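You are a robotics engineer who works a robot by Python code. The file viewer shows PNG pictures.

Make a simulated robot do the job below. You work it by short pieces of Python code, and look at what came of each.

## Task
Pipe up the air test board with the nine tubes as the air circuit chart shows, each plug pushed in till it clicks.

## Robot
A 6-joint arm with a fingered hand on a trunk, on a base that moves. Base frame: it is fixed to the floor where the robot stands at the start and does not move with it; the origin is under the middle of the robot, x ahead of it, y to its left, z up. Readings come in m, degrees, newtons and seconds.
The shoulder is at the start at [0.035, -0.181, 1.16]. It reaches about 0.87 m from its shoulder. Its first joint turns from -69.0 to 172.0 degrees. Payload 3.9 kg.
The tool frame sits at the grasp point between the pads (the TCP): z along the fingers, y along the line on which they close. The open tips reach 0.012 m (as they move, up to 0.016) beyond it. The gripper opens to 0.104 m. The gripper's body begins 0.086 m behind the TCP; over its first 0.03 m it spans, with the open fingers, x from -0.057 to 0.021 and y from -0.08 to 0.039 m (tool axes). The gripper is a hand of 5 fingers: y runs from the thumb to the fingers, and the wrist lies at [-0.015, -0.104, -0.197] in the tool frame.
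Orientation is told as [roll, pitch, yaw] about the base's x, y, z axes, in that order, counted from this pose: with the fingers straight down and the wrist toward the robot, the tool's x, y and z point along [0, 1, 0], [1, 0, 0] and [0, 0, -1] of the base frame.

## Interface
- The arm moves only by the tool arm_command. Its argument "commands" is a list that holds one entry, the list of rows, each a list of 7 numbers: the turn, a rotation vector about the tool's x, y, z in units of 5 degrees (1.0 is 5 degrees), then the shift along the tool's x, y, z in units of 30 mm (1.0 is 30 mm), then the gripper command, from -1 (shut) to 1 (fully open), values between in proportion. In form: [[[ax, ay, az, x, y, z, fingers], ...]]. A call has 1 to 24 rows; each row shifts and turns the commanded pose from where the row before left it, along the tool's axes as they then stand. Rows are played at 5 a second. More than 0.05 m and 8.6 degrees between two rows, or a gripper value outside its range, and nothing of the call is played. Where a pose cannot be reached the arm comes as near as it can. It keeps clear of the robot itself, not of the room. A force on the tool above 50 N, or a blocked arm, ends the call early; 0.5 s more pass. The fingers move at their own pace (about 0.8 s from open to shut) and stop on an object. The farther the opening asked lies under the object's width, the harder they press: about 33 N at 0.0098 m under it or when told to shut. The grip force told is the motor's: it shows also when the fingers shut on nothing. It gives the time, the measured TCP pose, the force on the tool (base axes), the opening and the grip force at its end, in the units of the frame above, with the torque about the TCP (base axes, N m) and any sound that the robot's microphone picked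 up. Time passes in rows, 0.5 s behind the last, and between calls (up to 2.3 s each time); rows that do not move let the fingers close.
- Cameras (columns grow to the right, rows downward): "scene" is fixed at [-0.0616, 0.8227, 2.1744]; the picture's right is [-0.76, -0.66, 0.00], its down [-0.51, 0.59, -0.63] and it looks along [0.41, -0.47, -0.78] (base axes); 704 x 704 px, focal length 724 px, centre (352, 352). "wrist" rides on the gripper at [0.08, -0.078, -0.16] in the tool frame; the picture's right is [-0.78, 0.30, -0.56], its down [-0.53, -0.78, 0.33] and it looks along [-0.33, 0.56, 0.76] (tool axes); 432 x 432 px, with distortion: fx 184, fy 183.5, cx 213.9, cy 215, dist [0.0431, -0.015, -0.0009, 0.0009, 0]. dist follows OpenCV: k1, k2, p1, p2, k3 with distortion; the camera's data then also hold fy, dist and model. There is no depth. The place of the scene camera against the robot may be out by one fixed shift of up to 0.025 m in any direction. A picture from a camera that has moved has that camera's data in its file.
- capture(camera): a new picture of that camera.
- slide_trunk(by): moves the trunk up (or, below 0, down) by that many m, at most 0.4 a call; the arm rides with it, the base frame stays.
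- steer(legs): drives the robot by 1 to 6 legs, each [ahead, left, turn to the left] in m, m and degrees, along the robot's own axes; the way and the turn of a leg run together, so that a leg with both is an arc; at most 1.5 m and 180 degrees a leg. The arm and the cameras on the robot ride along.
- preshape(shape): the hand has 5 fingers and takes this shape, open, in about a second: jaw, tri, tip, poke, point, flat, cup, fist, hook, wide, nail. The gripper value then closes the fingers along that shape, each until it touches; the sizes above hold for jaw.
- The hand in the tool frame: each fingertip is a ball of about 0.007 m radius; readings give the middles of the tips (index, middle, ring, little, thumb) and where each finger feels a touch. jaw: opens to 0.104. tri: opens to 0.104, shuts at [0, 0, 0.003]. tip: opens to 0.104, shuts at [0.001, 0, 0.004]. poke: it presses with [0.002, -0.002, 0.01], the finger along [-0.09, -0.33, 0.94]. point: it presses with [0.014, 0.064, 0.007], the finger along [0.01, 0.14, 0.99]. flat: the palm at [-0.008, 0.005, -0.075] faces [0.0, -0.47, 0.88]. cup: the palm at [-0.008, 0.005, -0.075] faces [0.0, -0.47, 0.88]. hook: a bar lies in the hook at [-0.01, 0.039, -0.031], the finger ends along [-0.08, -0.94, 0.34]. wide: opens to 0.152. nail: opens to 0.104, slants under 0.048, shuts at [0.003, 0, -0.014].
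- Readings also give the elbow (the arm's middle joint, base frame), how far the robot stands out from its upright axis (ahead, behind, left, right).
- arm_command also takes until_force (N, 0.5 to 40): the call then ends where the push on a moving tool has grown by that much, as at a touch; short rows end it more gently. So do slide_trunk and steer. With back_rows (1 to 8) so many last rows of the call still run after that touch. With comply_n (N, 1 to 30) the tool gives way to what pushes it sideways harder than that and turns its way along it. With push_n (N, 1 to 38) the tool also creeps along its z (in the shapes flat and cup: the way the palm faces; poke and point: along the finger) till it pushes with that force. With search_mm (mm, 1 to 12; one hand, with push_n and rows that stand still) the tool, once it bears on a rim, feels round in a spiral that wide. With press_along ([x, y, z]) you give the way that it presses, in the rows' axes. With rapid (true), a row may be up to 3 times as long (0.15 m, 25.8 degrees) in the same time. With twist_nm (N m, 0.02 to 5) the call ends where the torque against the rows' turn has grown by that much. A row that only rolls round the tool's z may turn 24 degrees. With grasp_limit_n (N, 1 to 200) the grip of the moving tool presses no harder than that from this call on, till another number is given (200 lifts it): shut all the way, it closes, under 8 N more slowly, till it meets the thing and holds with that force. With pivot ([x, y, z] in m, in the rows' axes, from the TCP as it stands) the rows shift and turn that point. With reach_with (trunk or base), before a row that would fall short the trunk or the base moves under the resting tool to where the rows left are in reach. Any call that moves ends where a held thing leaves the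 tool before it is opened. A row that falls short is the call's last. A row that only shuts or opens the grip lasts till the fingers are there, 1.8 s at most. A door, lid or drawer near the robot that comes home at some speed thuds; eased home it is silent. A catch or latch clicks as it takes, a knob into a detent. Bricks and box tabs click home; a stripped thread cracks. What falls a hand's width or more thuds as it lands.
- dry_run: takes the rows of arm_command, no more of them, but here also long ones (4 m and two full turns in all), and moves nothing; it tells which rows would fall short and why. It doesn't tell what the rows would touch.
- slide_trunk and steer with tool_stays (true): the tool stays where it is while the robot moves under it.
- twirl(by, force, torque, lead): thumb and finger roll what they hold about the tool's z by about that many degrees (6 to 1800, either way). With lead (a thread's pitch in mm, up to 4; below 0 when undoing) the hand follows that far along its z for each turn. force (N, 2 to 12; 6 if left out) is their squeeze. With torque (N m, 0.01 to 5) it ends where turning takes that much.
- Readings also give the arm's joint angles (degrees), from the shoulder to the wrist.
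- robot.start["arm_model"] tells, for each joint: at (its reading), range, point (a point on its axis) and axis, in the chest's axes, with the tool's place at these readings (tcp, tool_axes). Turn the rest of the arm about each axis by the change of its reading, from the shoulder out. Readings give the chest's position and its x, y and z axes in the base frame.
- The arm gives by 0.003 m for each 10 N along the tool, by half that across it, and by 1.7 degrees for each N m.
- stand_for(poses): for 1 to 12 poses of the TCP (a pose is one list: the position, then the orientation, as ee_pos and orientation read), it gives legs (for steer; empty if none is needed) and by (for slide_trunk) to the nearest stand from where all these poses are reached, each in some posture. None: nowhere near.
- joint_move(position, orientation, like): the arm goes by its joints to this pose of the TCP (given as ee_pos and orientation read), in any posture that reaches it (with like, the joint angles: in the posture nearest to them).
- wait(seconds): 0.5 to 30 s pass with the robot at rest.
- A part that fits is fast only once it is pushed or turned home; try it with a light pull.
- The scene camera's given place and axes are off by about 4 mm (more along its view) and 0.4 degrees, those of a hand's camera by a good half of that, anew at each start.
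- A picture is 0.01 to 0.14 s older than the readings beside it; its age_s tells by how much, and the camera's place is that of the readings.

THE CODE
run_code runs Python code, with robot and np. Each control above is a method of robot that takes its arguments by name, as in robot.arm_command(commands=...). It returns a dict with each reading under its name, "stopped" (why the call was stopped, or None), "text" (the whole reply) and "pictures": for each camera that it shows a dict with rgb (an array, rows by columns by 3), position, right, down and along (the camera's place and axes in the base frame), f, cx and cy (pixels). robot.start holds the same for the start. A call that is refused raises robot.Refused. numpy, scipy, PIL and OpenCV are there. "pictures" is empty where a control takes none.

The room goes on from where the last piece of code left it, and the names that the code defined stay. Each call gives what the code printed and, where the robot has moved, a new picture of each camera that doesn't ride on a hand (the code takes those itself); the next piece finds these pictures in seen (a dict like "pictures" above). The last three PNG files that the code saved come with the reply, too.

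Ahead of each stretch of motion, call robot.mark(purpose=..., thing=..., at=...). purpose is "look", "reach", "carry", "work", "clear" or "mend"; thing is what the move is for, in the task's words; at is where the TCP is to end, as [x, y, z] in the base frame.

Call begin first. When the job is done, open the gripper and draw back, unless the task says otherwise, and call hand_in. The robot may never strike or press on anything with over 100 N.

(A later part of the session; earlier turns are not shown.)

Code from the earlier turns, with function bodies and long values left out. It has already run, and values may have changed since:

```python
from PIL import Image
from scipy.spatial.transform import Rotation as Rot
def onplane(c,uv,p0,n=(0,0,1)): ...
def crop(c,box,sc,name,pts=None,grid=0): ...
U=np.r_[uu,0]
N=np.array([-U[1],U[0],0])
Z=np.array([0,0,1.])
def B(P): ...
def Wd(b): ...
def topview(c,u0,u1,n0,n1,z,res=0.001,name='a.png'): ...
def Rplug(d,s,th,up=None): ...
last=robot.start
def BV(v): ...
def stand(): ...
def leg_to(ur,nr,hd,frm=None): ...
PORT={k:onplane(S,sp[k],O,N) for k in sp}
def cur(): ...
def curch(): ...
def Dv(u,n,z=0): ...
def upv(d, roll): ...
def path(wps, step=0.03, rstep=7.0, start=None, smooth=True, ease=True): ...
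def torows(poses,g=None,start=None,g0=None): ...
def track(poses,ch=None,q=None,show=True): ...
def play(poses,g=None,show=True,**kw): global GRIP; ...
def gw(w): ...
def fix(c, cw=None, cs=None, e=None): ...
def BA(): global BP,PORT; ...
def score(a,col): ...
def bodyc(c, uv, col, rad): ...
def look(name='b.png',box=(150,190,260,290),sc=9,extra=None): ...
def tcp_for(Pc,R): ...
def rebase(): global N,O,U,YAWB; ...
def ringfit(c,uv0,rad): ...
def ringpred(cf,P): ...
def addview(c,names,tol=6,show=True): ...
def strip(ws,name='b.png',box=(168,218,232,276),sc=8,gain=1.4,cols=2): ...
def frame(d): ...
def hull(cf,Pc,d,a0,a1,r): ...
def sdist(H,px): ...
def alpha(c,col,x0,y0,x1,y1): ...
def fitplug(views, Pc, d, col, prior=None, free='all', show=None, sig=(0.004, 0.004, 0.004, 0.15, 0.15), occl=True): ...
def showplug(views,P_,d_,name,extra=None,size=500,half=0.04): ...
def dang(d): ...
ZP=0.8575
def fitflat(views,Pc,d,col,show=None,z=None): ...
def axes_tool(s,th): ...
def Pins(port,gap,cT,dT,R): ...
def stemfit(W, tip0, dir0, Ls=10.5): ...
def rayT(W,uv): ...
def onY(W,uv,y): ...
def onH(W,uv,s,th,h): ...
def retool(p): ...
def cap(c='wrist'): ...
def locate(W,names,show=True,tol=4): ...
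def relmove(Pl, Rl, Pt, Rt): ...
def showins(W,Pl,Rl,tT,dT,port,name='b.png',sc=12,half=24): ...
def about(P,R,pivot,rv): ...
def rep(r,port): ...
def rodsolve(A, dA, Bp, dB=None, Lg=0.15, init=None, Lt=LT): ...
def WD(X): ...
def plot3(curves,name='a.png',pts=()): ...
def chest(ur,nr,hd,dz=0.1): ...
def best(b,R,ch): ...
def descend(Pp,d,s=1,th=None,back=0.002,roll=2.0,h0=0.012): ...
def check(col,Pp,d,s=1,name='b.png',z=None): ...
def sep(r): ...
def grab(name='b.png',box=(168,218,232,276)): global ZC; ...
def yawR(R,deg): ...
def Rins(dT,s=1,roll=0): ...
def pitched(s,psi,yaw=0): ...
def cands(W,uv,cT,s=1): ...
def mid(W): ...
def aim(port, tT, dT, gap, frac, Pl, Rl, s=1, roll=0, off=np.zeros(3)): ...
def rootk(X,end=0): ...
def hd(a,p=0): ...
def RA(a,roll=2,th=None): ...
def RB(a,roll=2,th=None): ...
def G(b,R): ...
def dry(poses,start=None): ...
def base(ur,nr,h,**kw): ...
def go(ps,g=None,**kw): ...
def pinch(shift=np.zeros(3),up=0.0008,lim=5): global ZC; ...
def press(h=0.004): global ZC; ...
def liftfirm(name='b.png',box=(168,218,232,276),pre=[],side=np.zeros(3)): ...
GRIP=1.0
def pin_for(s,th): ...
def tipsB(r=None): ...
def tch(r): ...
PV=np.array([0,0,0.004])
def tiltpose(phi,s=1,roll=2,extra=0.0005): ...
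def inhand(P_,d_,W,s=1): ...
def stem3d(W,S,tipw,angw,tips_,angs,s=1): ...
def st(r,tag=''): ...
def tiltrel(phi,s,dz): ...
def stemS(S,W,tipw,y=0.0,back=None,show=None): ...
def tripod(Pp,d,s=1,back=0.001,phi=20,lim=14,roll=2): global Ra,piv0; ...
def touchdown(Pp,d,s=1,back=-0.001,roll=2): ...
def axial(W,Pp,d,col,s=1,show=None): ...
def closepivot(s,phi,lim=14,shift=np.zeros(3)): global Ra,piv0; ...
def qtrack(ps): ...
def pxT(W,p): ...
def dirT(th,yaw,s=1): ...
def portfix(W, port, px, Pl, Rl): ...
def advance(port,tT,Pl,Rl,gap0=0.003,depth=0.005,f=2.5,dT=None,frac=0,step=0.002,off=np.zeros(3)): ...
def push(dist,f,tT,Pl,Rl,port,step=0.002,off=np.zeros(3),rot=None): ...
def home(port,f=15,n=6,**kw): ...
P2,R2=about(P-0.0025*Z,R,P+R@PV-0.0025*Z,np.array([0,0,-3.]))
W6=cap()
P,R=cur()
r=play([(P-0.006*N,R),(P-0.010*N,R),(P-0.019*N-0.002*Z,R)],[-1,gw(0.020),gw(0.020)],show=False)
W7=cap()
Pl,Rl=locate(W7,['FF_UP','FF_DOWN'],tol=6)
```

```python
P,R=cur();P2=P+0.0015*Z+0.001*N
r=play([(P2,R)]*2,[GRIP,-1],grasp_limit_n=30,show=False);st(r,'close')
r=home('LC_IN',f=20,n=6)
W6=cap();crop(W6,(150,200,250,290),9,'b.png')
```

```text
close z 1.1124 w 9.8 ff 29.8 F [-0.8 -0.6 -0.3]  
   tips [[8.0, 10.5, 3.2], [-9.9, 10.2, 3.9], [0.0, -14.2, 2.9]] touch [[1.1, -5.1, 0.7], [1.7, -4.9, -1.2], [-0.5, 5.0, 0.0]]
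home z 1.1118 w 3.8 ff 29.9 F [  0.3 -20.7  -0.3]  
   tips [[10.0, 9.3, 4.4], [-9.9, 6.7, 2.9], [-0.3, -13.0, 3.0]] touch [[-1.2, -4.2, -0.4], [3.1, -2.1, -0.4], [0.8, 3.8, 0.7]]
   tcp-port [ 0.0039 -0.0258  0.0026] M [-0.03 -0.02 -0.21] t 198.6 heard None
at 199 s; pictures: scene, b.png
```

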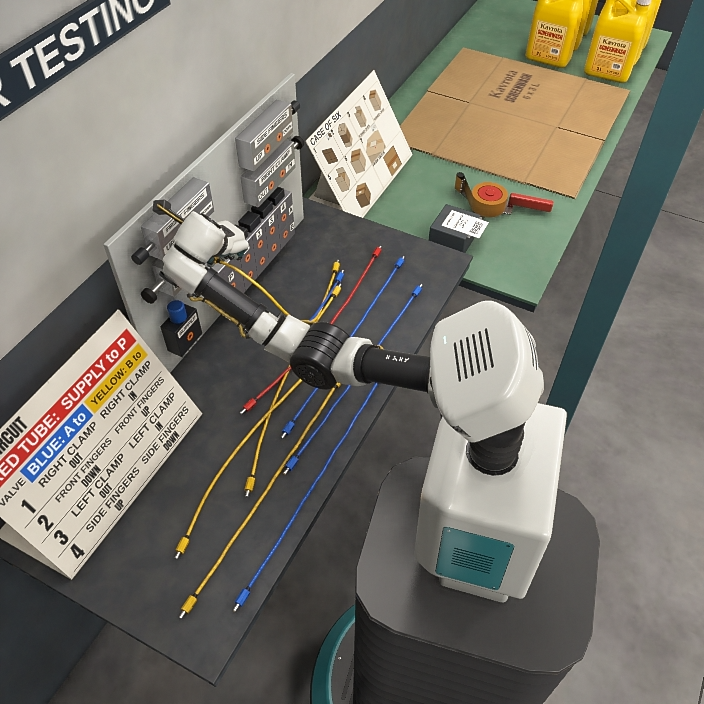

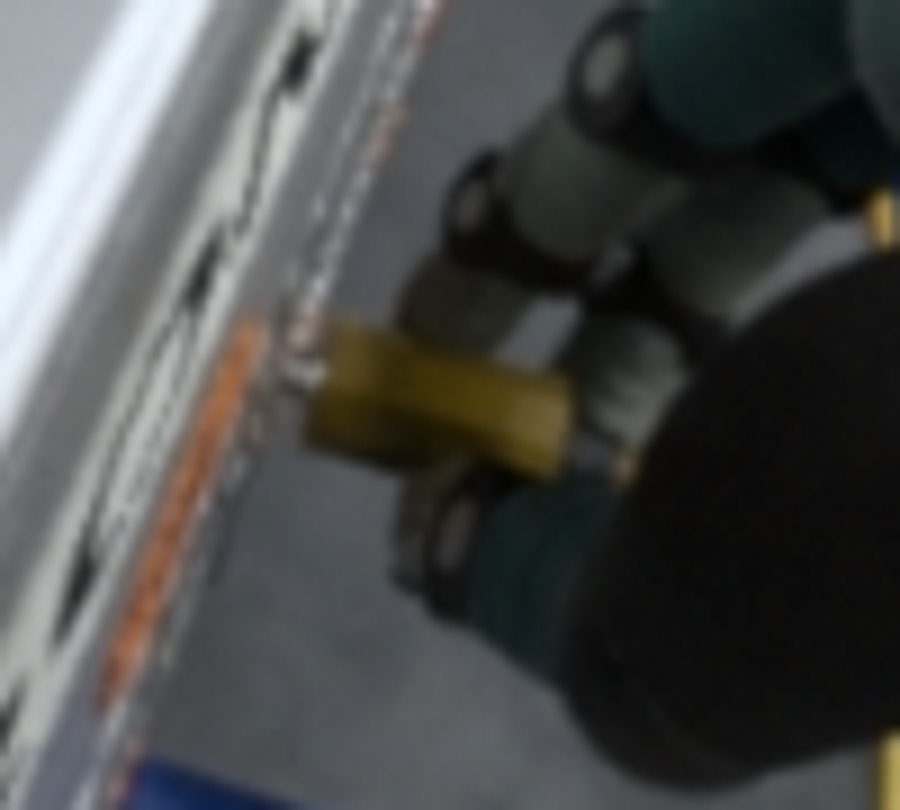

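```python
def mport(r,port):
    P=np.array(r['ee_pos']);F=np.array(r['wrist_force']);Mt=np.array(r['moment'])+np.cross(P-PORT[port],F)
    print('   tcp-port',np.round(BV(P-PORT[port])*1000,1),'M_port',np.round(BV(Mt),2),'o',r['orientation'],'t',r['clock'],'heard',r.get('heard'))
P,R=cur()
ps=[(P-U*0.001*i,R) for i in (1,2,3,4,5,6,6)]
r=play(ps,-1,push_n=19,press_along=(R.T@N).tolist(),show=False);st(r,'home');mport(r,'LC_IN')
W6=cap();crop(W6,(150,200,250,290),9,'b.png')
```

```text
home z 1.1128 w 2.9 ff 30.0 F [  6.8 -14.2   0. ]  snap
   tips [[9.4, 10.9, 4.7], [-9.9, 6.7, 2.9], [0.8, -12.7, 3.1]] touch [[0.7, -5.0, 0.1], [3.2, -0.8, 0.3], [1.2, 4.6, -0.1]]
   tcp-port [  0.7 -23.    3.6] M_port [-0.03  0.03 -0.07] o [19.8, -0.5, -80.1] t 200.6 heard snap
at 201 s; pictures: scene, b.png
```

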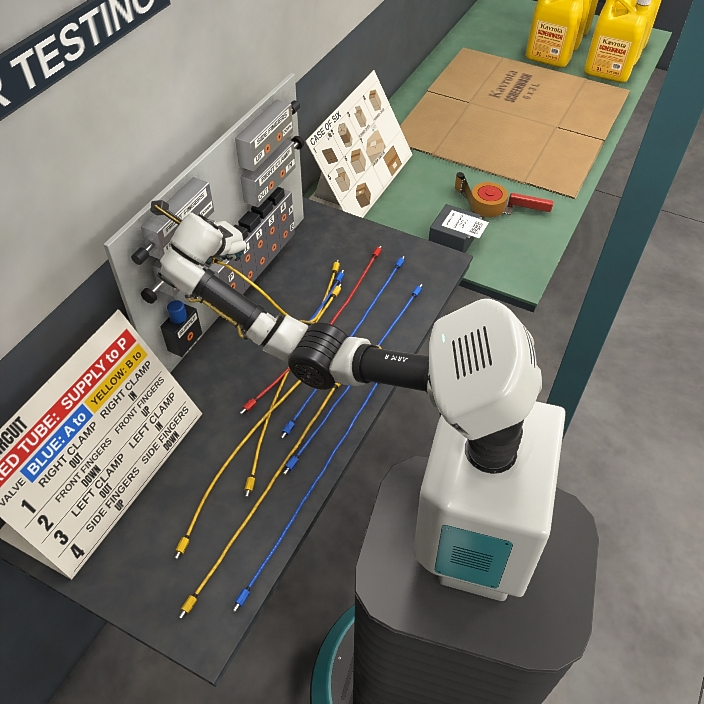

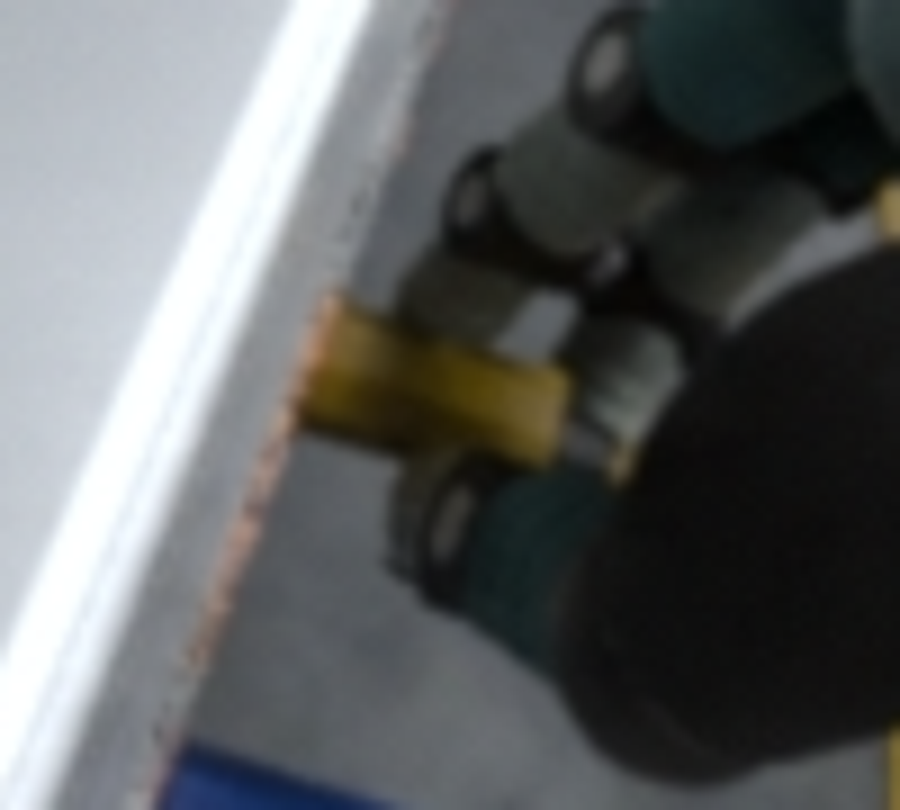

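```python
P,R=cur()
ps=[(P-N*0.003*i+U*0.0012*i,R) for i in (1,2,3,4)]
r=play(ps,-1,show=False);st(r,'pull');mport(r,'LC_IN')
```

```text
pull z 1.1112 w 1.0 ff 29.6 F [ 2.5  4.  -0.2]  
   tips [[10.9, 9.4, 5.5], [-8.9, 5.8, 3.8], [3.5, -12.5, 2.9]] touch [[0.5, -2.1, 0.3], [2.5, -1.3, -0.6], [0.4, 4.0, 0.3]]
   tcp-port [ -0.3 -25.2   2. ] M_port [ 0.   -0.02 -0.04] o [20.3, -0.3, -79.3] t 201.6 heard None
at 202 s; pictures: scene
```

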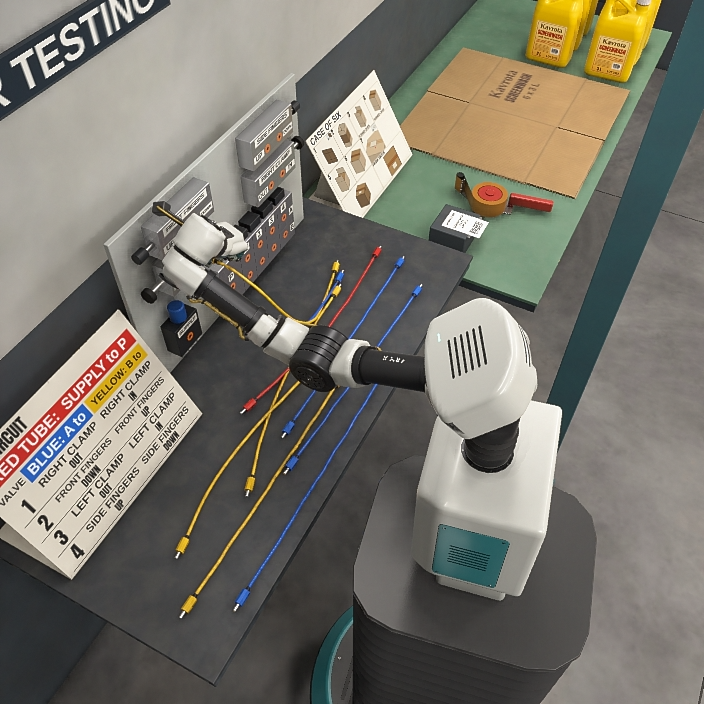

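```python
S=cap('scene');Sf=fix(S)
topview(Sf,-0.05,0.40,-0.42,0.02,ZP,0.0004,'a.png')
```

```text
at 202 s; pictures: a.png
```

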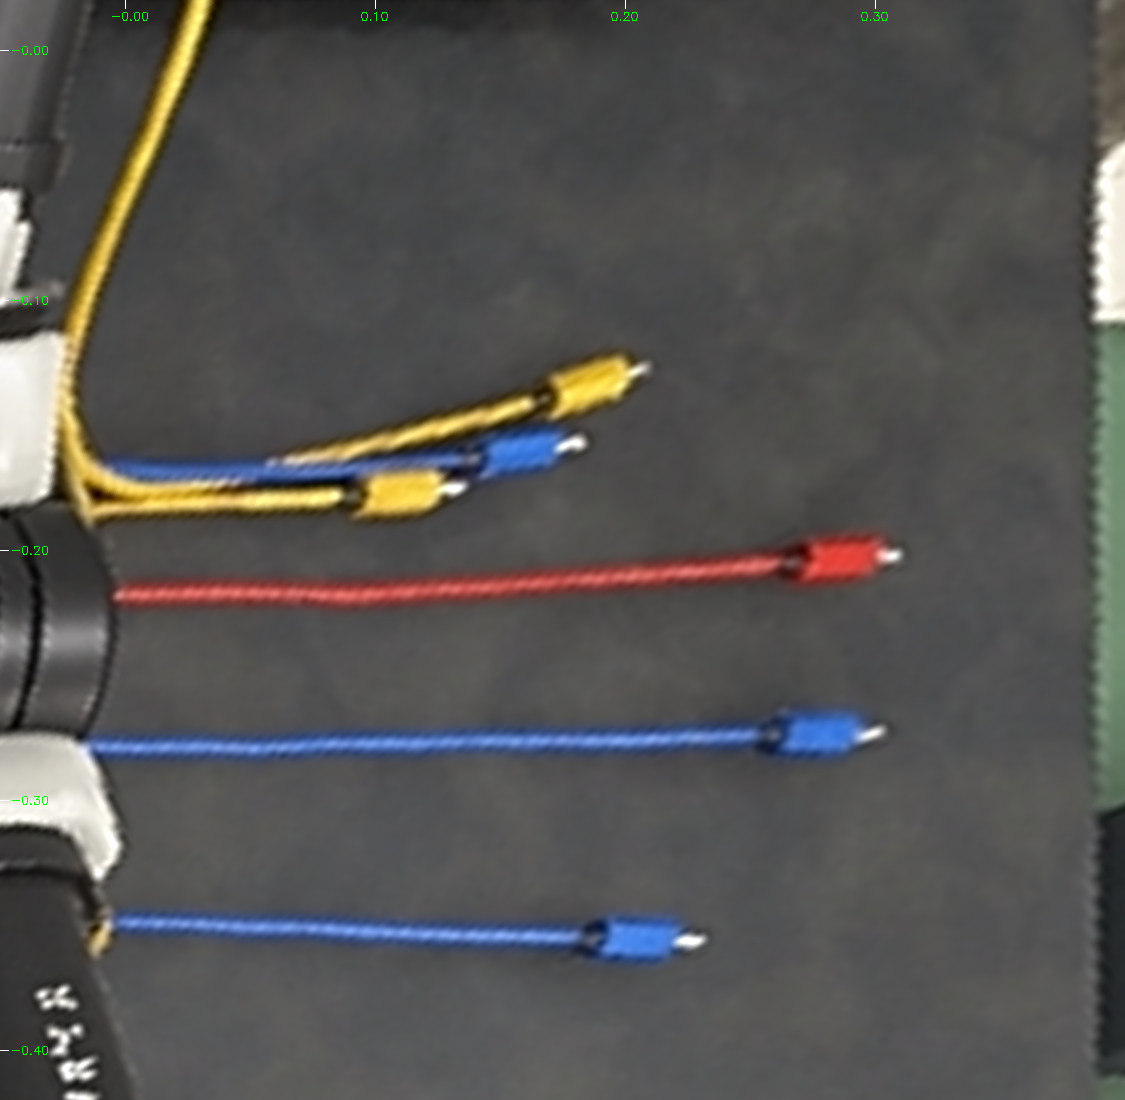

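```python
def Rt_(h,s,th,roll=0): dd=hd(h);return Rplug(dd,s,th,upv(dd,roll*s))
tests={'y1R 0':((.186,-.133,.862),Rt_(16,-1,0,2)),'y1R 30':((.186,-.133,.87),Rt_(16,-1,30,2)),
 '3B 30':((.11,-.03,.933),Rt_(90,-1,30)),'3B 42':((.11,-.02,.933),Rt_(90,-1,42)),'3A 40':((.11,-.02,.988),Rt_(90,-1,40)),'1B 35':((0,-.02,.933),Rt_(90,-1,35)),'4B 35':((.165,-.02,.933),Rt_(90,-1,35)),
 'P 35':((-.07,-.02,.956),Rt_(90,-1,35)),'rR 0':((.283,-.203,.862),Rt_(3,-1,0,2)),'b3R 0':((.206,-.354,.862),Rt_(0,-1,0,2)),'b3R 30':((.206,-.354,.862),Rt_(0,-1,30,2)),'y3R 0':((-.055,-.26,.862),Rt_(5,-1,0,2)),'RC A':((.175,-.02,1.114),Rt_(90,1,22)),'SF A':((.175,-.02,1.214),Rt_(90,1,22))}
for stn in [(-.12,-.72,11),(-.12,-.72,25),(-.2,-.72,11),(-.12,-.72,0)]:
    ch=chest(*stn);print(stn)
    print('   ',{k:(lambda m:(m[0],None if m[1] is None else np.round(m[1][[1,3,5]]).astype(int).tolist()))(best(b,R_,ch)) for k,(b,R_) in tests.items()})
print(last['stands out'],stand())
```

```text
(-0.12, -0.72, 11)
    {'y1R 0': (43, [33, 90, -71]), 'y1R 30': (40, [17, 94, -69]), '3B 30': (32, [26, 66, -82]), '3B 42': (43, [28, 73, -71]), '3A 40': (36, [29, 77, -78]), '1B 35': (36, [13, 73, -77]), '4B 35': (34, [32, 59, -78]), 'P 35': (27, [4, 75, -79]), 'rR 0': (28, [56, 100, -54]), 'b3R 0': (-99, None), 'b3R 30': (15, [21, 128, -78]), 'y3R 0': (2, [-21, 114, -81]), 'RC A': (14, [9, 60, -100]), 'SF A': (10, [9, 55, -105])}
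(-0.12, -0.72, 25)
    {'y1R 0': (15, [70, 100, -40]), 'y1R 30': (39, [44, 105, -67]), '3B 30': (32, [52, 80, -68]), '3B 42': (29, [55, 86, -52]), '3A 40': (24, [60, 90, -57]), '1B 35': (46, [36, 88, -68]), '4B 35': (26, [58, 74, -63]), 'P 35': (40, [26, 90, -75]), 'rR 0': (-99, None), 'b3R 0': (-99, None), 'b3R 30': (-99, None), 'y3R 0': (20, [-2, 123, -85]), 'RC A': (4, [30, 77, -111]), 'SF A': (0, [28, 70, -114])}
(-0.2, -0.72, 11)
    {'y1R 0': (42, [43, 82, -66]), 'y1R 30': (51, [30, 91, -64]), '3B 30': (26, [33, 52, -83]), '3B 42': (37, [36, 62, -72]), '3A 40': (36, [37, 66, -79]), '1B 35': (37, [23, 70, -78]), '4B 35': (6, [36, 32, -80]), 'P 35': (34, [15, 75, -80]), 'rR 0': (19, [65, 89, -45]), 'b3R 0': (-99, None), 'b3R 30': (-99, None), 'y3R 0': (21, [-2, 119, -85]), 'RC A': (18, [18, 59, -96]), 'SF A': (14, [17, 52, -100])}
(-0.12, -0.72, 0)
    {'y1R 0': (37, [15, 79, -76]), 'y1R 30': (24, [2, 84, -65]), '3B 30': (21, [11, 47, -82]), '3B 42': (33, [12, 59, -74]), '3A 40': (33, [13, 63, -81]), '1B 35': (22, [0, 58, -76]), '4B 35': (10, [16, 36, -77]), 'P 35': (14, [-8, 60, -76]), 'rR 0': (43, [31, 91, -72]), 'b3R 0': (16, [39, 128, -69]), 'b3R 30': (21, [2, 123, -75]), 'y3R 0': (-99, None), 'RC A': (19, [-4, 45, -92]), 'SF A': (12, [-4, 38, -97])}
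[0.64, 0.29, 0.284, 0.496] [-0.4728 -0.7224 10.7323]
at 202 s; pictures: none, as the robot has not moved
```

```python
P,R=cur();b=B(P)
Rm=Rt_(120,1,15,-10);Re=Rt_(16,-1,5,-12)
wps=[(P+0.002*N,R),(P-0.018*N+0.032*Z,R),(Wd([-.12,-.10,1.165]),Rm),(Wd([-.07,-.125,1.14]),Re)]
ps=[wps[0]]+path(wps[1:],step=0.03,rstep=8,start=wps[0])
tr=qtrack(ps);print(len(ps),[t[2] for t in tr],max(t[1] for t in tr),tr[-1]);print(dry(ps))
```

```text
17 [14, 11, 8, 8, 8, 8, 8, 9, 11, 14, 19, 24, 27, 20, 13, 8, 7] 0.1 ([18, 78, 104, 69, -61, 10], np.float64(0.0), 7)
every row is in reach
fingertips at the last pose, as now bent (base frame): [[0.818, 0.081, 1.137], [0.824, 0.062, 1.139], [0.808, 0.041, 1.205], [0.81, 0.03, 1.212], [0.802, 0.064, 1.135]]
at 202 s; pictures: scene
```

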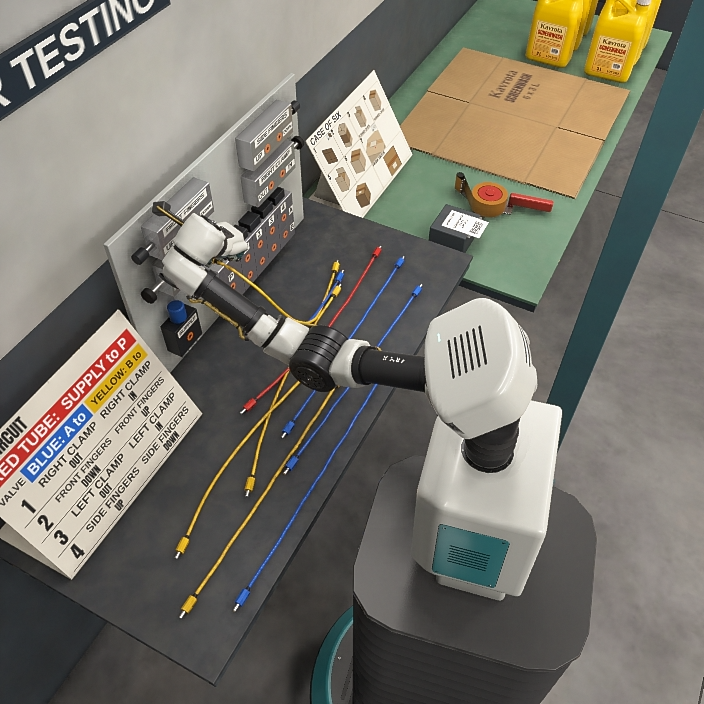

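```python
robot.mark(purpose='clear',thing='yellow tube plug in LEFT CLAMP IN',at=wps[-1][0].tolist())
r=go(ps,gw(0.026))
robot.mark(purpose='reach',thing='other plug of the yellow tube',at=Wd([.186,-.133,.862]).tolist())
r=base(-.19,-.72,11)
S=cap('scene');Sf=fix(S);topview(Sf,-0.05,0.40,-0.42,0.02,ZP,0.0005,'a.png')
W=cap();Image.fromarray(W['rgb']).resize((1080,1080),Image.BICUBIC).save('b.png')
```

```text
t 206.3 B [-0.0702 -0.1277  1.14  ] o [-5.0, -12.0, 29.8] F(u,n,z) [ 0.4 -0.3 -0.1] w 0.0268 ff 0.0 q [ 19  76 105  68 -63  10] | stop: None {"joints allow a turn about the tool's z of": [90.0, -60.0]}
t 209.4 B [ 0.2119 -0.1235  1.1404] o [-4.9, -12.1, 29.9] F(u,n,z) [-0.1 -0.4  0.2] w 0.0268 ff 0.0 q [ 19  76 105  68 -63  10] | stop: None {}
stand [-0.1913 -0.7187 11.2323]
at 209 s; pictures: scene, a.png, b.png
```

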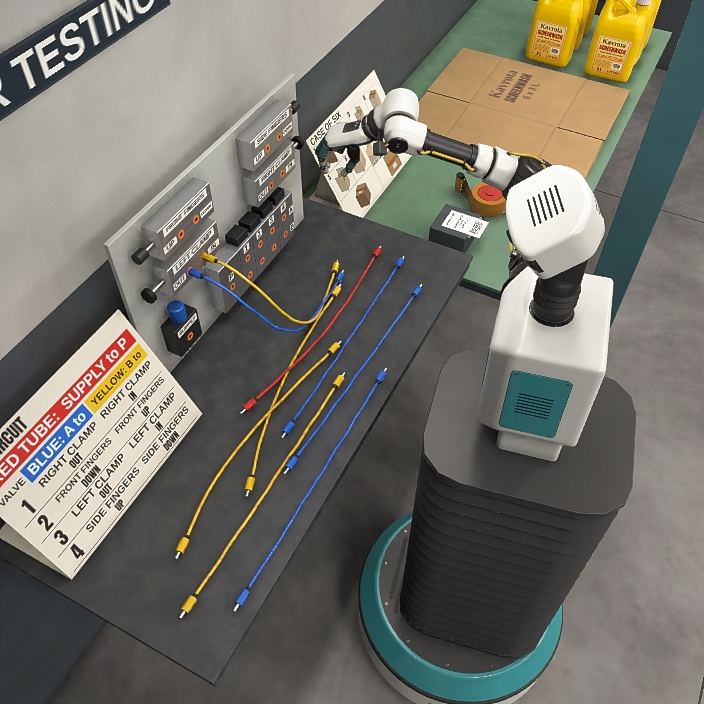

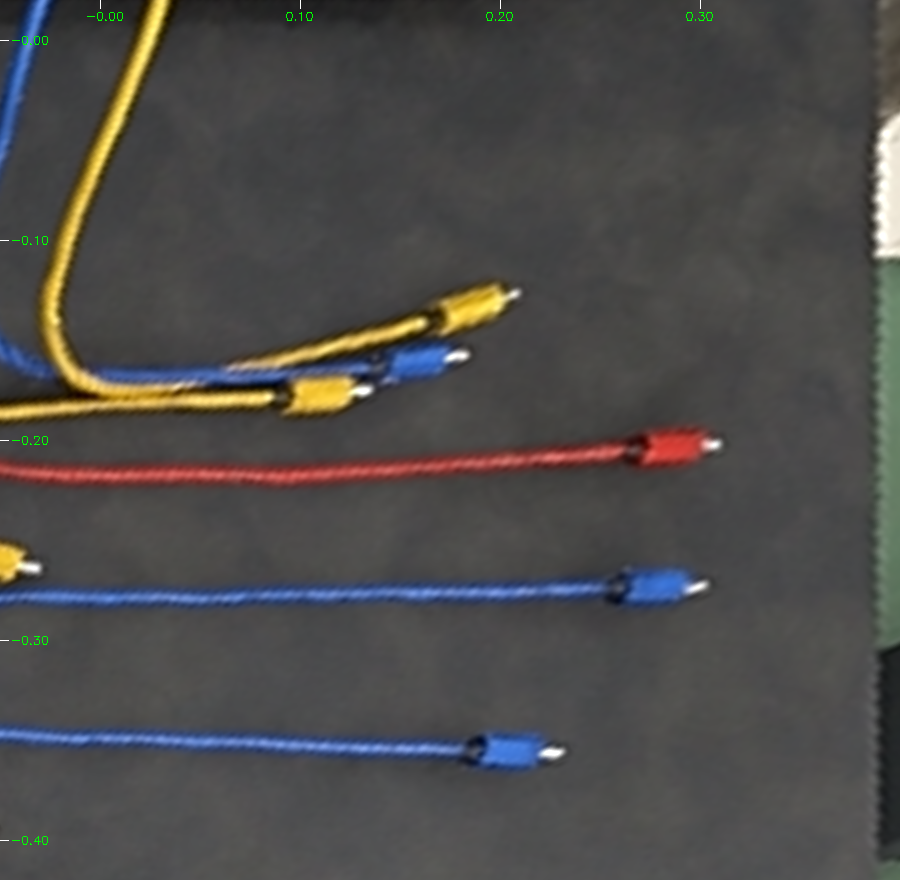

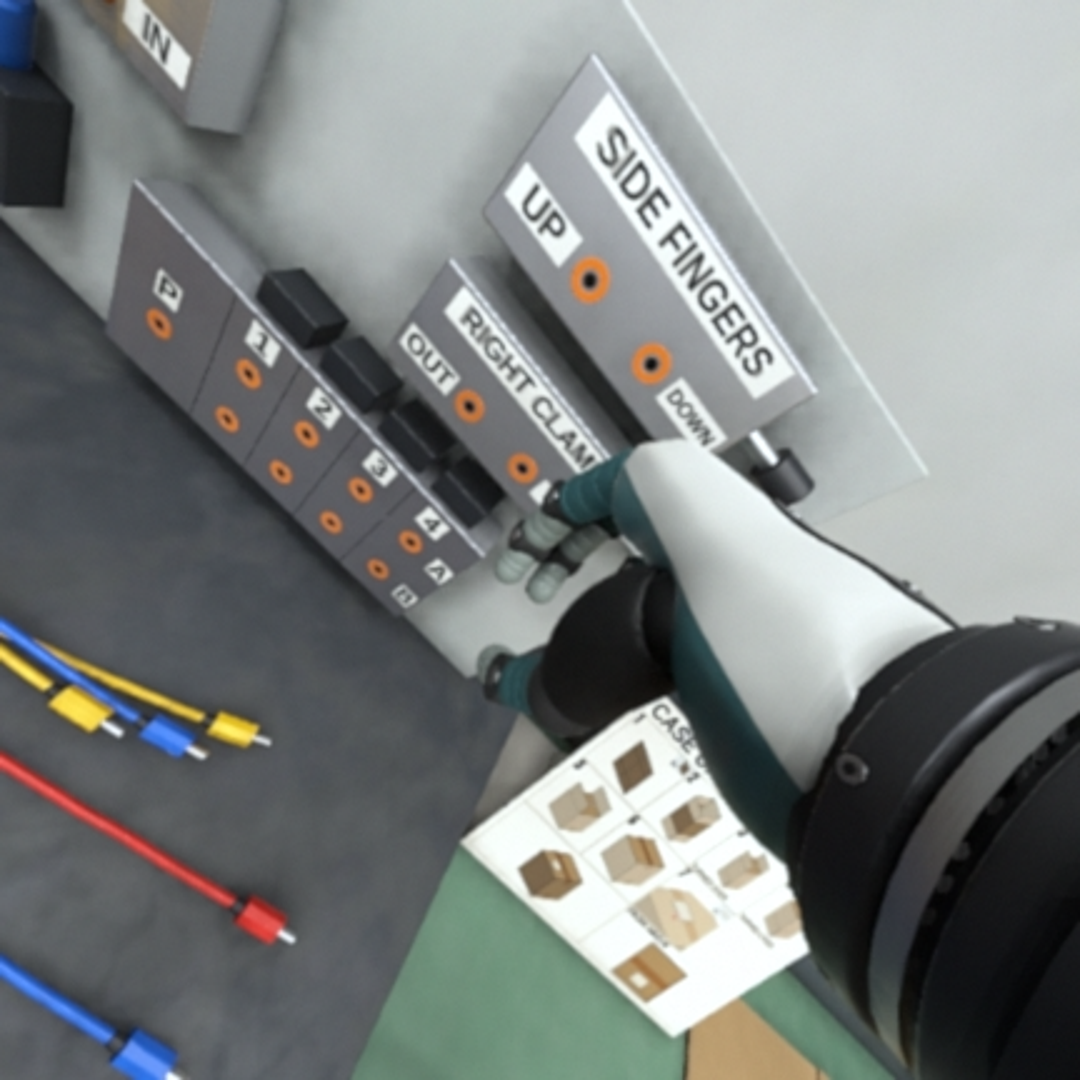

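```python
Pl,Rl=locate(W,['P','1A','2A','3A','4A','1B','2B','3B','4B','RC_OUT','RC_IN','SF_UP','SF_DOWN'])
e=np.r_[Pl-W['tcp'],Rot.from_matrix(Rl@W['R'].T).as_rotvec()];Wf=fix(W,e=e)
for nm,p in dict(valveTL=(137,181),valveTR=(487,557),valveBR=(398,616),RCTL=(451,260),RCBL=(391,340),SFTL=(592,55),SFBL=(484,213),SFTR=(817,391)).items():
    print(nm,B(onplane(Wf,(np.array(p)+.5)/2.5-.5,PORT['1A'],N)))
S=cap('scene')
Pp,d=fitflat([W,S],Wd([.186,-.133,ZP]),hd(16),'y',show='a.png');print(B(Pp),np.degrees(np.arctan2(d@N,d@U)))
Pb,db=fitflat([W,S],Wd([.158,-.160,ZP]),hd(8),'b',show='b.png');print(B(Pb),np.degrees(np.arctan2(db@N,db@U)))
```

```text
P ([0.41, 0.3], np.float64(1.36)); 1A ([0.39, 0.4], np.float64(1.32)); 2A ([0.17, 0.35], np.float64(1.36)); 3A ([0.25, 0.6], np.float64(1.37)); 4A ([0.19, 0.6], np.float64(1.43)); 1B ([0.36, 0.43], np.float64(1.3)); 2B ([0.11, 0.24], np.float64(1.36)); 3B ([0.2, 0.44], np.float64(1.36)); 4B ([0.14, 0.52], np.float64(1.37)); RC_OUT ([0.18, 0.32], np.float64(1.23)); RC_IN ([0.57, 0.81], np.float64(1.3)); SF_UP ([0.74, 0.12], np.float64(1.13)); SF_DOWN ([1.12, 0.69], np.float64(1.17)); 
loc-read [-0.001   0.0007 -0.0005] rms px 0.16
valveTL [-0.1046 -0.      1.0323]
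valveTR [0.2111 0.     1.0328]
valveBR [ 0.2102 -0.      0.8988]
RCTL [0.0678 0.     1.1597]
RCBL [ 0.0659 -0.      1.0972]
SFTL [ 0.0674 -0.      1.2589]
SFBL [0.0679 0.     1.1882]
SFTR [ 0.2339 -0.      1.2601]
[ 0.183  -0.1359  0.8575] 17.33573695296265
[ 0.1558 -0.1618  0.8575] 7.950989450852751
at 209 s; pictures: a.png, b.png
```

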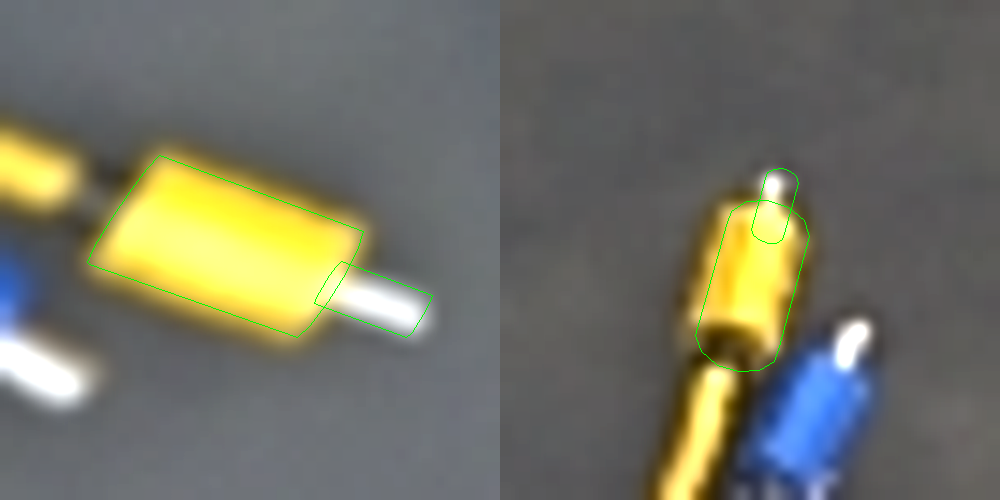

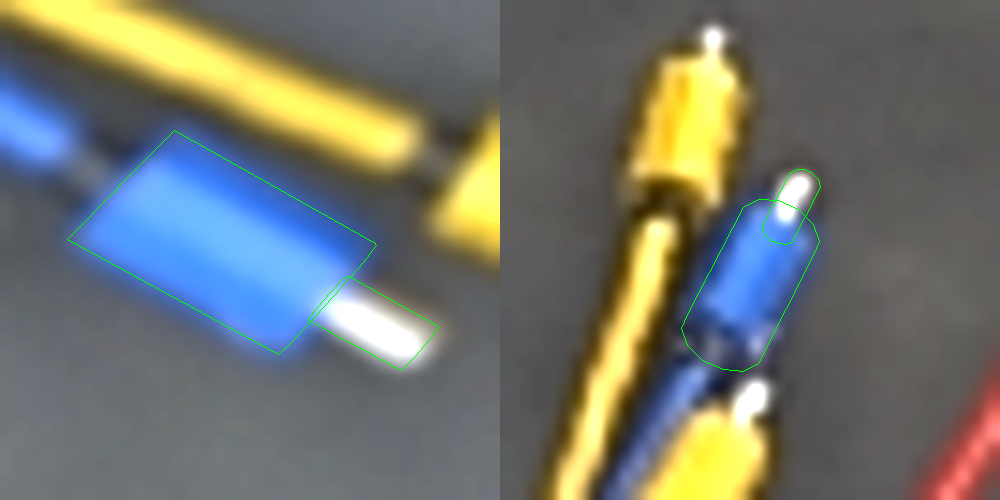

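```python
TH=0;PIN=np.array([0.0,-0.0005,0.004])
def hover(Pp,d,s,h=0.014,via=[],g=0.024,roll=2,step=0.035):
    Rg=Rplug(d,s,0,upv(d,roll*s))
    wps=via+[(tcp_for(Pp+(h+0.035)*Z,Rg),Rg),(tcp_for(Pp+h*Z,Rg),Rg)]
    ps=path(wps,step=step,rstep=8);tr=qtrack(ps)
    if max(t[1] for t in tr)>1: print('IK warn',tr)
    return go(ps,gw(g))
def hdg(d): return np.degrees(np.arctan2(d@N,d@U))
r=hover(Pp,d,-1)
W,P_,d_=check('y',Pp,d,s=-1);print(B(P_),hdg(d_))
crop(W,(150,200,250,290),9,'a.png',grid=10)
```

```text
t 212.3 B [ 0.1816 -0.1359  0.8755] o [-0.1, 2.0, 31.1] F(u,n,z) [-0.1  0.   0. ] w 0.0208 ff 0.0 q [ 16  43  88  48 -68  -8] | stop: None {"joints allow a turn about the tool's z of": [150.0, -60.0]}
   plug vs pinch: fwd 0.0013 y 0.0006 up -0.0147 yaw 3.6
[ 0.1838 -0.1344  0.8575] 20.847814092581164
at 212 s; pictures: scene, b.png, a.png
```

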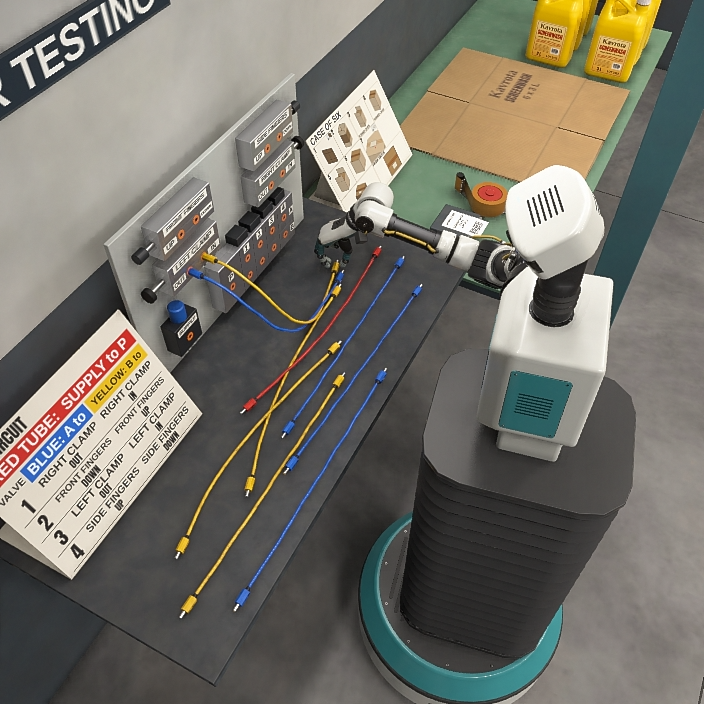

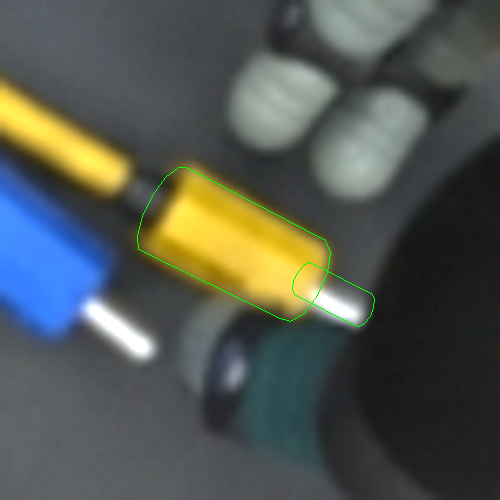

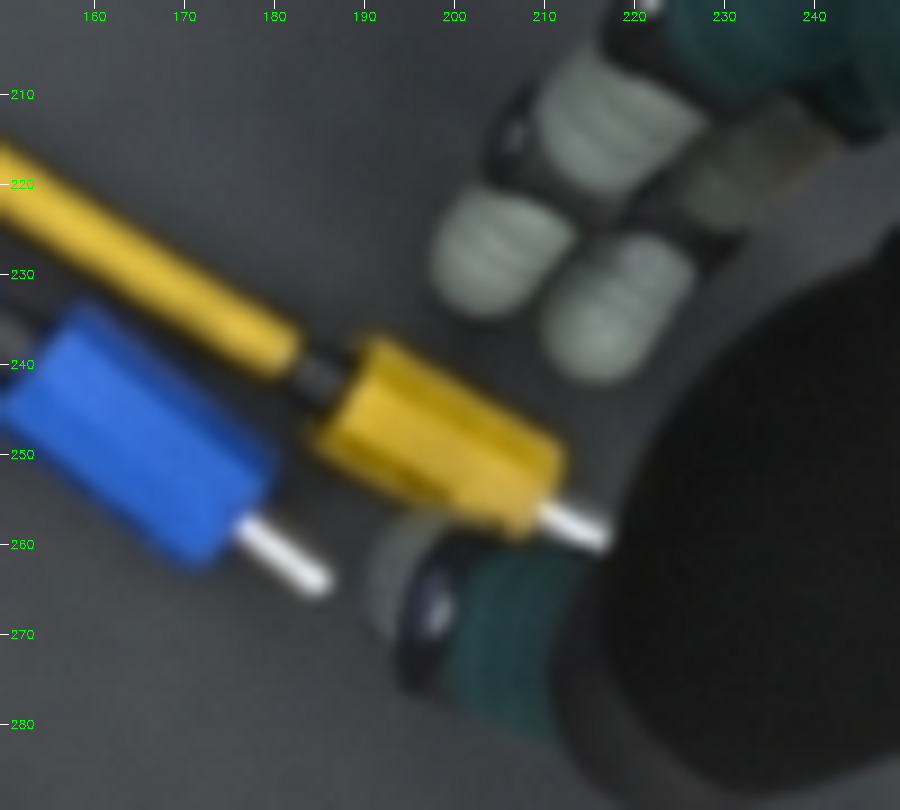

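```python
Pp=(Pp+2*P_)/3;d=hd(19)
lat=np.cross(Z,d)
touchdown(Pp+0.001*lat,d,s=-1,back=-0.0007)
Wt=cap();c,dT=axial(Wt,Pp,d,'y',s=-1,show='a.png')
```

```text
touch z 0.8629 w 21.9 ff 0.0 F [-0.2  0.5 -0.4] stopped in row 4: the force on the tool changed by 
   tips [[9.1, 17.8, 3.8], [-8.7, 19.7, 4.5], [0.3, -20.1, 2.4]] touch [None, None, None]
   in hand c [ 2.8 -2.6  5.6] theta 0.0 yaw -1.3 world pitch 0.0
at 214 s; pictures: scene, a.png
```

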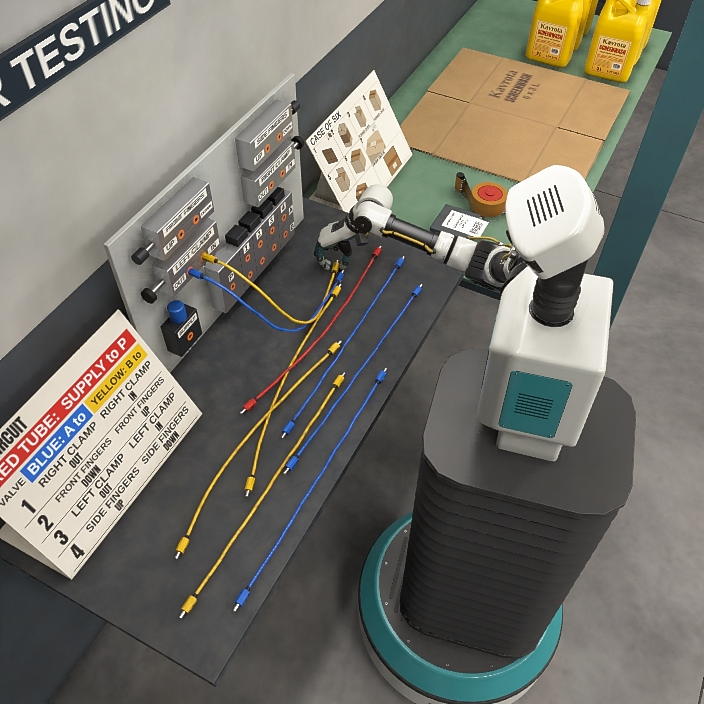

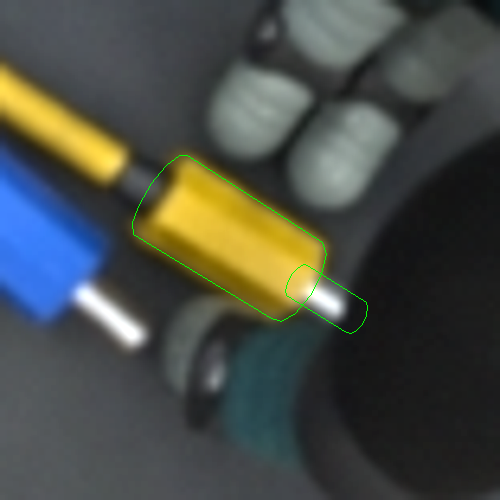

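```python
P,R=cur()
robot.mark(purpose='work',thing='other plug of the yellow tube',at=(Pp+0.010*Z).tolist())
Ws=closepivot(-1,31,14,shift=R@np.array([0.0022,-0.0017,0.0006]))
strip([Wt]+Ws,'b.png',cols=2,sc=8,gain=1.2,box=(165,215,232,272))
axial(Ws[0],Pp,d,'y',s=-1)
```

```text
close z 0.8628 w 10.6 ff 4.7 F [-0.1  0.6  1.3]  
   tips [[7.4, 12.9, 3.8], [-7.8, 12.4, 4.7], [0.2, -12.8, 3.2]] touch [[2.2, -4.9, 0.9], [-0.2, -3.6, -1.8], [-0.3, 4.4, 1.3]]
pivot z 0.8670 w 10.5 ff 5.2 F [0.2 0.8 3.3]  
   tips [[8.9, 12.0, 4.1], [-8.4, 12.6, 4.6], [0.2, -12.8, 3.2]] touch [[2.4, -2.0, 3.4], [-1.2, -4.6, -1.3], [-0.3, 5.5, 0.8]]
firm z 0.8716 w 10.3 ff 14.2 F [-0.7 -1.1 -0.4]  
   tips [[8.2, 11.8, 2.6], [-9.7, 11.7, 3.7], [-0.5, -12.5, 3.0]] touch [[0.8, -3.7, 1.2], [0.9, -5.2, -0.4], [0.2, 5.3, 0.5]]
   in hand c [0.2 1.1 5.5] theta -0.4 yaw 11.7 world pitch -0.0
at 220 s; pictures: scene, b.png
```

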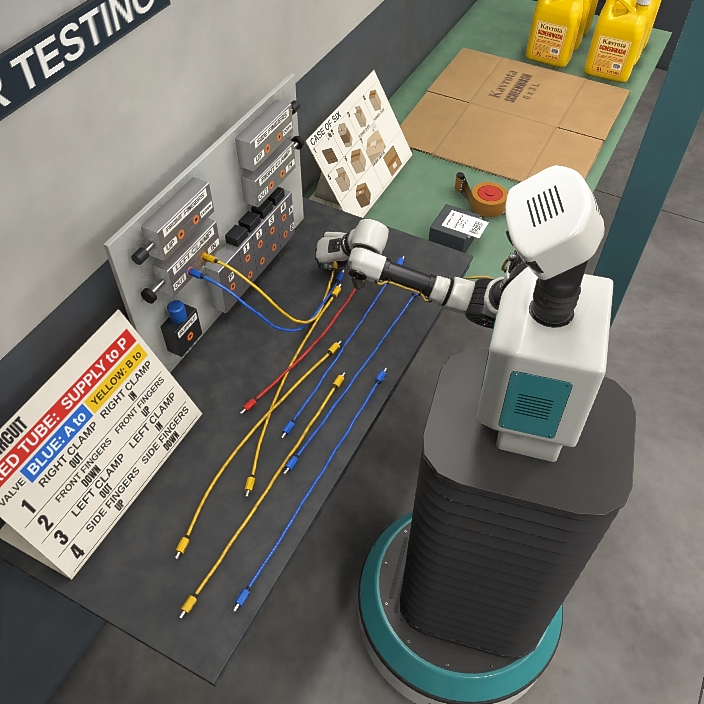

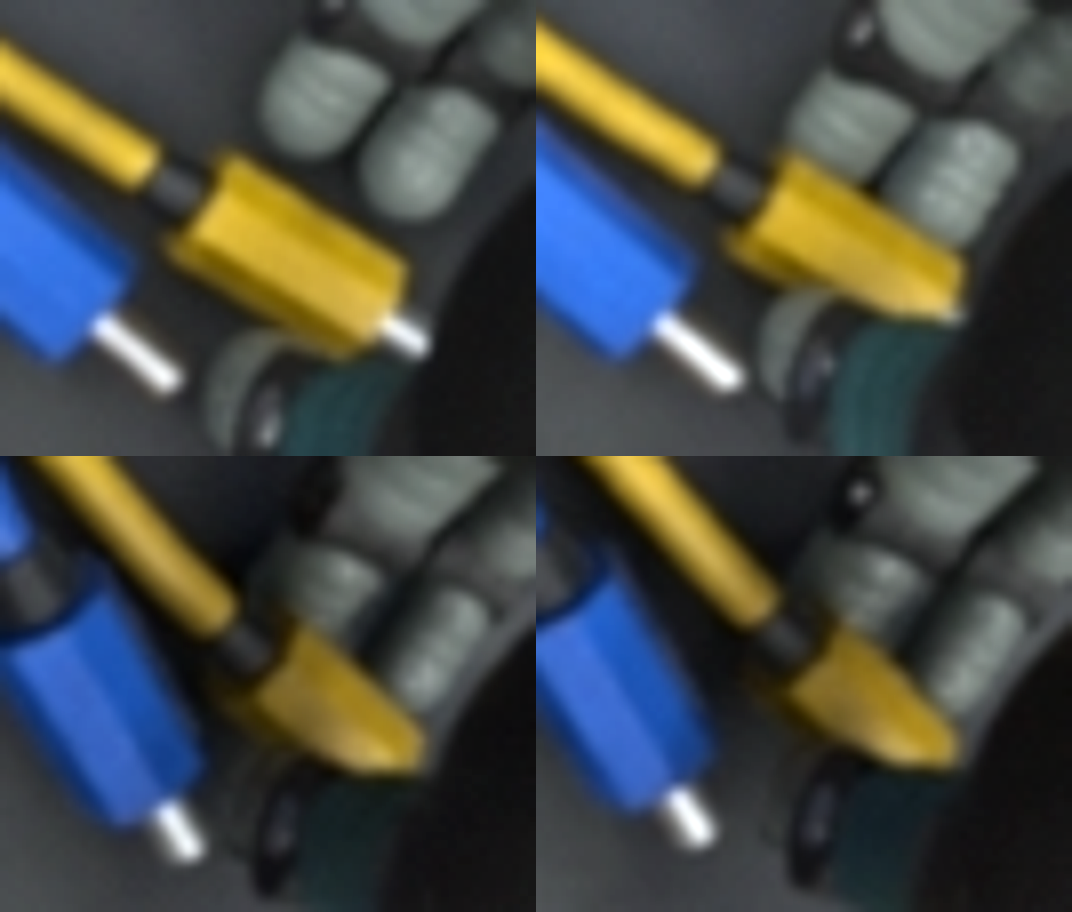

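```python
from scipy.ndimage import map_coordinates as mc
def tubefit(W,col,end0,dir0,L=22):
    # centre line of the tube behind the collar; end0: pixel where the colour begins, dir0: away from the plug
    g=score(W['rgb'].astype(np.float32),col).astype(np.float32);e=np.array(end0,float);a=np.array(dir0,float);a/=np.linalg.norm(a)
    for it in range(4):
        nn=np.array([-a[1],a[0]]);ss=np.linspace(3,L,12);tt=np.linspace(-6.5,6.5,53);offs=[];ws=[]
        for s_ in ss:
            p=e+a*s_+tt[:,None]*nn;v=mc(g,[p[:,1],p[:,0]],order=1,mode='nearest');h=(v.max()*0.45+max(v.min(),0)*0.55)
            i=np.argmax(v*(np.abs(tt)<4));l=i;r_=i
            while l>0 and v[l]>h: l-=1
            while r_<len(v)-1 and v[r_]>h: r_+=1
            tl=np.interp(h,[v[l],v[l+1]],[tt[l],tt[l+1]]);tr_=np.interp(h,[v[r_],v[r_-1]],[tt[r_],tt[r_-1]]);offs.append((tl+tr_)/2);ws.append(tr_-tl)
        k,b=np.polyfit(ss,offs,1);e=e+nn*b;a=a+nn*k;a/=np.linalg.norm(a)
        s2=np.linspace(-4,6,101);p=e+s2[:,None]*a;v=mc(g,[p[:,1],p[:,0]],order=1,mode='nearest')
        hi=np.median(v[s2>3]);lo=v[s2<0].min();i=np.where((v<(hi+lo)/2)&(s2<3))[0]
        if len(i): e=e+a*s2[i[-1]]
    return e,np.degrees(np.arctan2(-a[1],-a[0])),np.polyfit(ss,ws,1)
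for w,e0,d0 in ((Ws[0],(186.5,236.5),(-1,-.65)),(Ws[1],(192,236),(-1,-1.1)),(Ws[2],(193,235),(-1,-1.1))):
    print(tubefit(w,'y',e0,d0))
for th in (0,10,20,30,40):
    for yaw in (0,5):
        dT=dirT(th,yaw,-1);c=np.array([0,0,0.0055]);p=pxT(Ws[2],[c-0.022*dT,c-0.040*dT]);v=p[0]-p[1]
        print(th,yaw,np.round(p[0],1),round(np.degrees(np.arctan2(v[1],v[0])),1))
```

```text
(array([186.3447, 235.8213]), np.float64(33.43603904326916), array([0.0114, 6.3701]))
(array([192.6327, 235.695 ]), np.float64(47.204025100220356), array([0.003 , 6.8148]))
(array([193.0915, 234.6465]), np.float64(48.66668220754522), array([0.0086, 6.958 ]))
0 0 [186.1 235.5] 30.9
0 5 [185.5 237.1] 25.9
10 0 [188.1 234.7] 36.0
10 5 [187.5 236.4] 30.7
20 0 [190.7 234.3] 42.2
20 5 [190.  235.9] 36.4
30 0 [193.7 234.2] 50.1
30 5 [193.  235.9] 43.7
40 0 [197.1 234.5] 60.9
40 5 [196.5 236.2] 54.1
at 220 s; pictures: none, as the robot has not moved
```

```python
TH=29;PIN=np.array([0.0,0.0,0.0055])
robot.mark(purpose='carry',thing='yellow tube plug to valve 3 B',at=(PORT['3B']-0.055*N).tolist())
w1=[G((.184,-.135,.885),Rt_(19,-1,30,2)),G((.175,-.125,.912),Rt_(35,-1,30,1))]
ps=path(w1,step=0.012,rstep=4.5)
r=go(ps,-1,grasp_limit_n=18);tch(r);W1=cap();e1=tubefit(W1,'y',(193,235),(-1,-1.1));print(e1)
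assert abs(e1[0][0]-193)<3 and r['grip_width']>0.006
w2=[G((.14,-.09,.93),Rt_(68,-1,30,0)),G((.11,-.055,.929),Rt_(90,-1,30,0))]
ps=path(w2,step=0.015,rstep=5.5)
r=go(ps,-1);tch(r);W2=cap();S2=cap('scene');e2=tubefit(W2,'y',e1[0],(-1,-1.1));print(e2)
strip([W1,W2],'b.png',cols=2,sc=8,gain=1.2,box=(165,215,232,272))
Image.fromarray(W2['rgb']).resize((1080,1080),Image.BICUBIC).save('a.png')
```

```text
t 221.4 B [ 0.172  -0.1264  0.9157] o [-30.4, 0.9, 48.6] F(u,n,z) [0.6 0.1 0.6] w 0.0099 ff 17.7 q [  9  39 102  26 -64 -25] | stop: None {'touch': [[0.0085, 0.0084, 0.0023], [-0.0088, 0.0084, 0.0049], None, None, [-0.0001, -0.0077, 0.0025]], "joints allow a turn about the tool's z of": [200.0, -90.0]}
   tips [[8.1, 13.4, 4.2], [-9.4, 12.3, 3.6], [-0.5, -12.5, 3.0]] touch [[0.4, -5.0, -1.9], [0.6, -3.9, 1.3], [0.4, 4.8, -0.5]]
(array([191.7439, 234.5201]), np.float64(46.61626722915381), array([0.0241, 6.3742]))
t 224.6 B [ 0.1103 -0.0582  0.9338] o [-29.9, -0.2, 103.9] F(u,n,z) [ 0.5 -0.4 -0.1] w 0.0099 ff 17.6 q [ 38  36  71  68 -83 -96] | stop: None {'touch': [[0.0082, 0.0081, 0.0025], [-0.0086, 0.0085, 0.0038], None, None, [-0.0005, -0.0072, 0.0028]], "joints allow a turn about the tool's z of": [260.0, -80.0]}
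   tips [[8.1, 13.4, 4.2], [-9.4, 12.3, 3.6], [-0.5, -12.5, 3.0]] touch [[0.1, -5.3, -1.7], [0.8, -3.8, 0.2], [0.0, 5.3, -0.2]]
(array([191.8782, 234.9389]), np.float64(47.98895822594725), array([0.0331, 5.8608]))
at 225 s; pictures: scene, b.png, a.png
```

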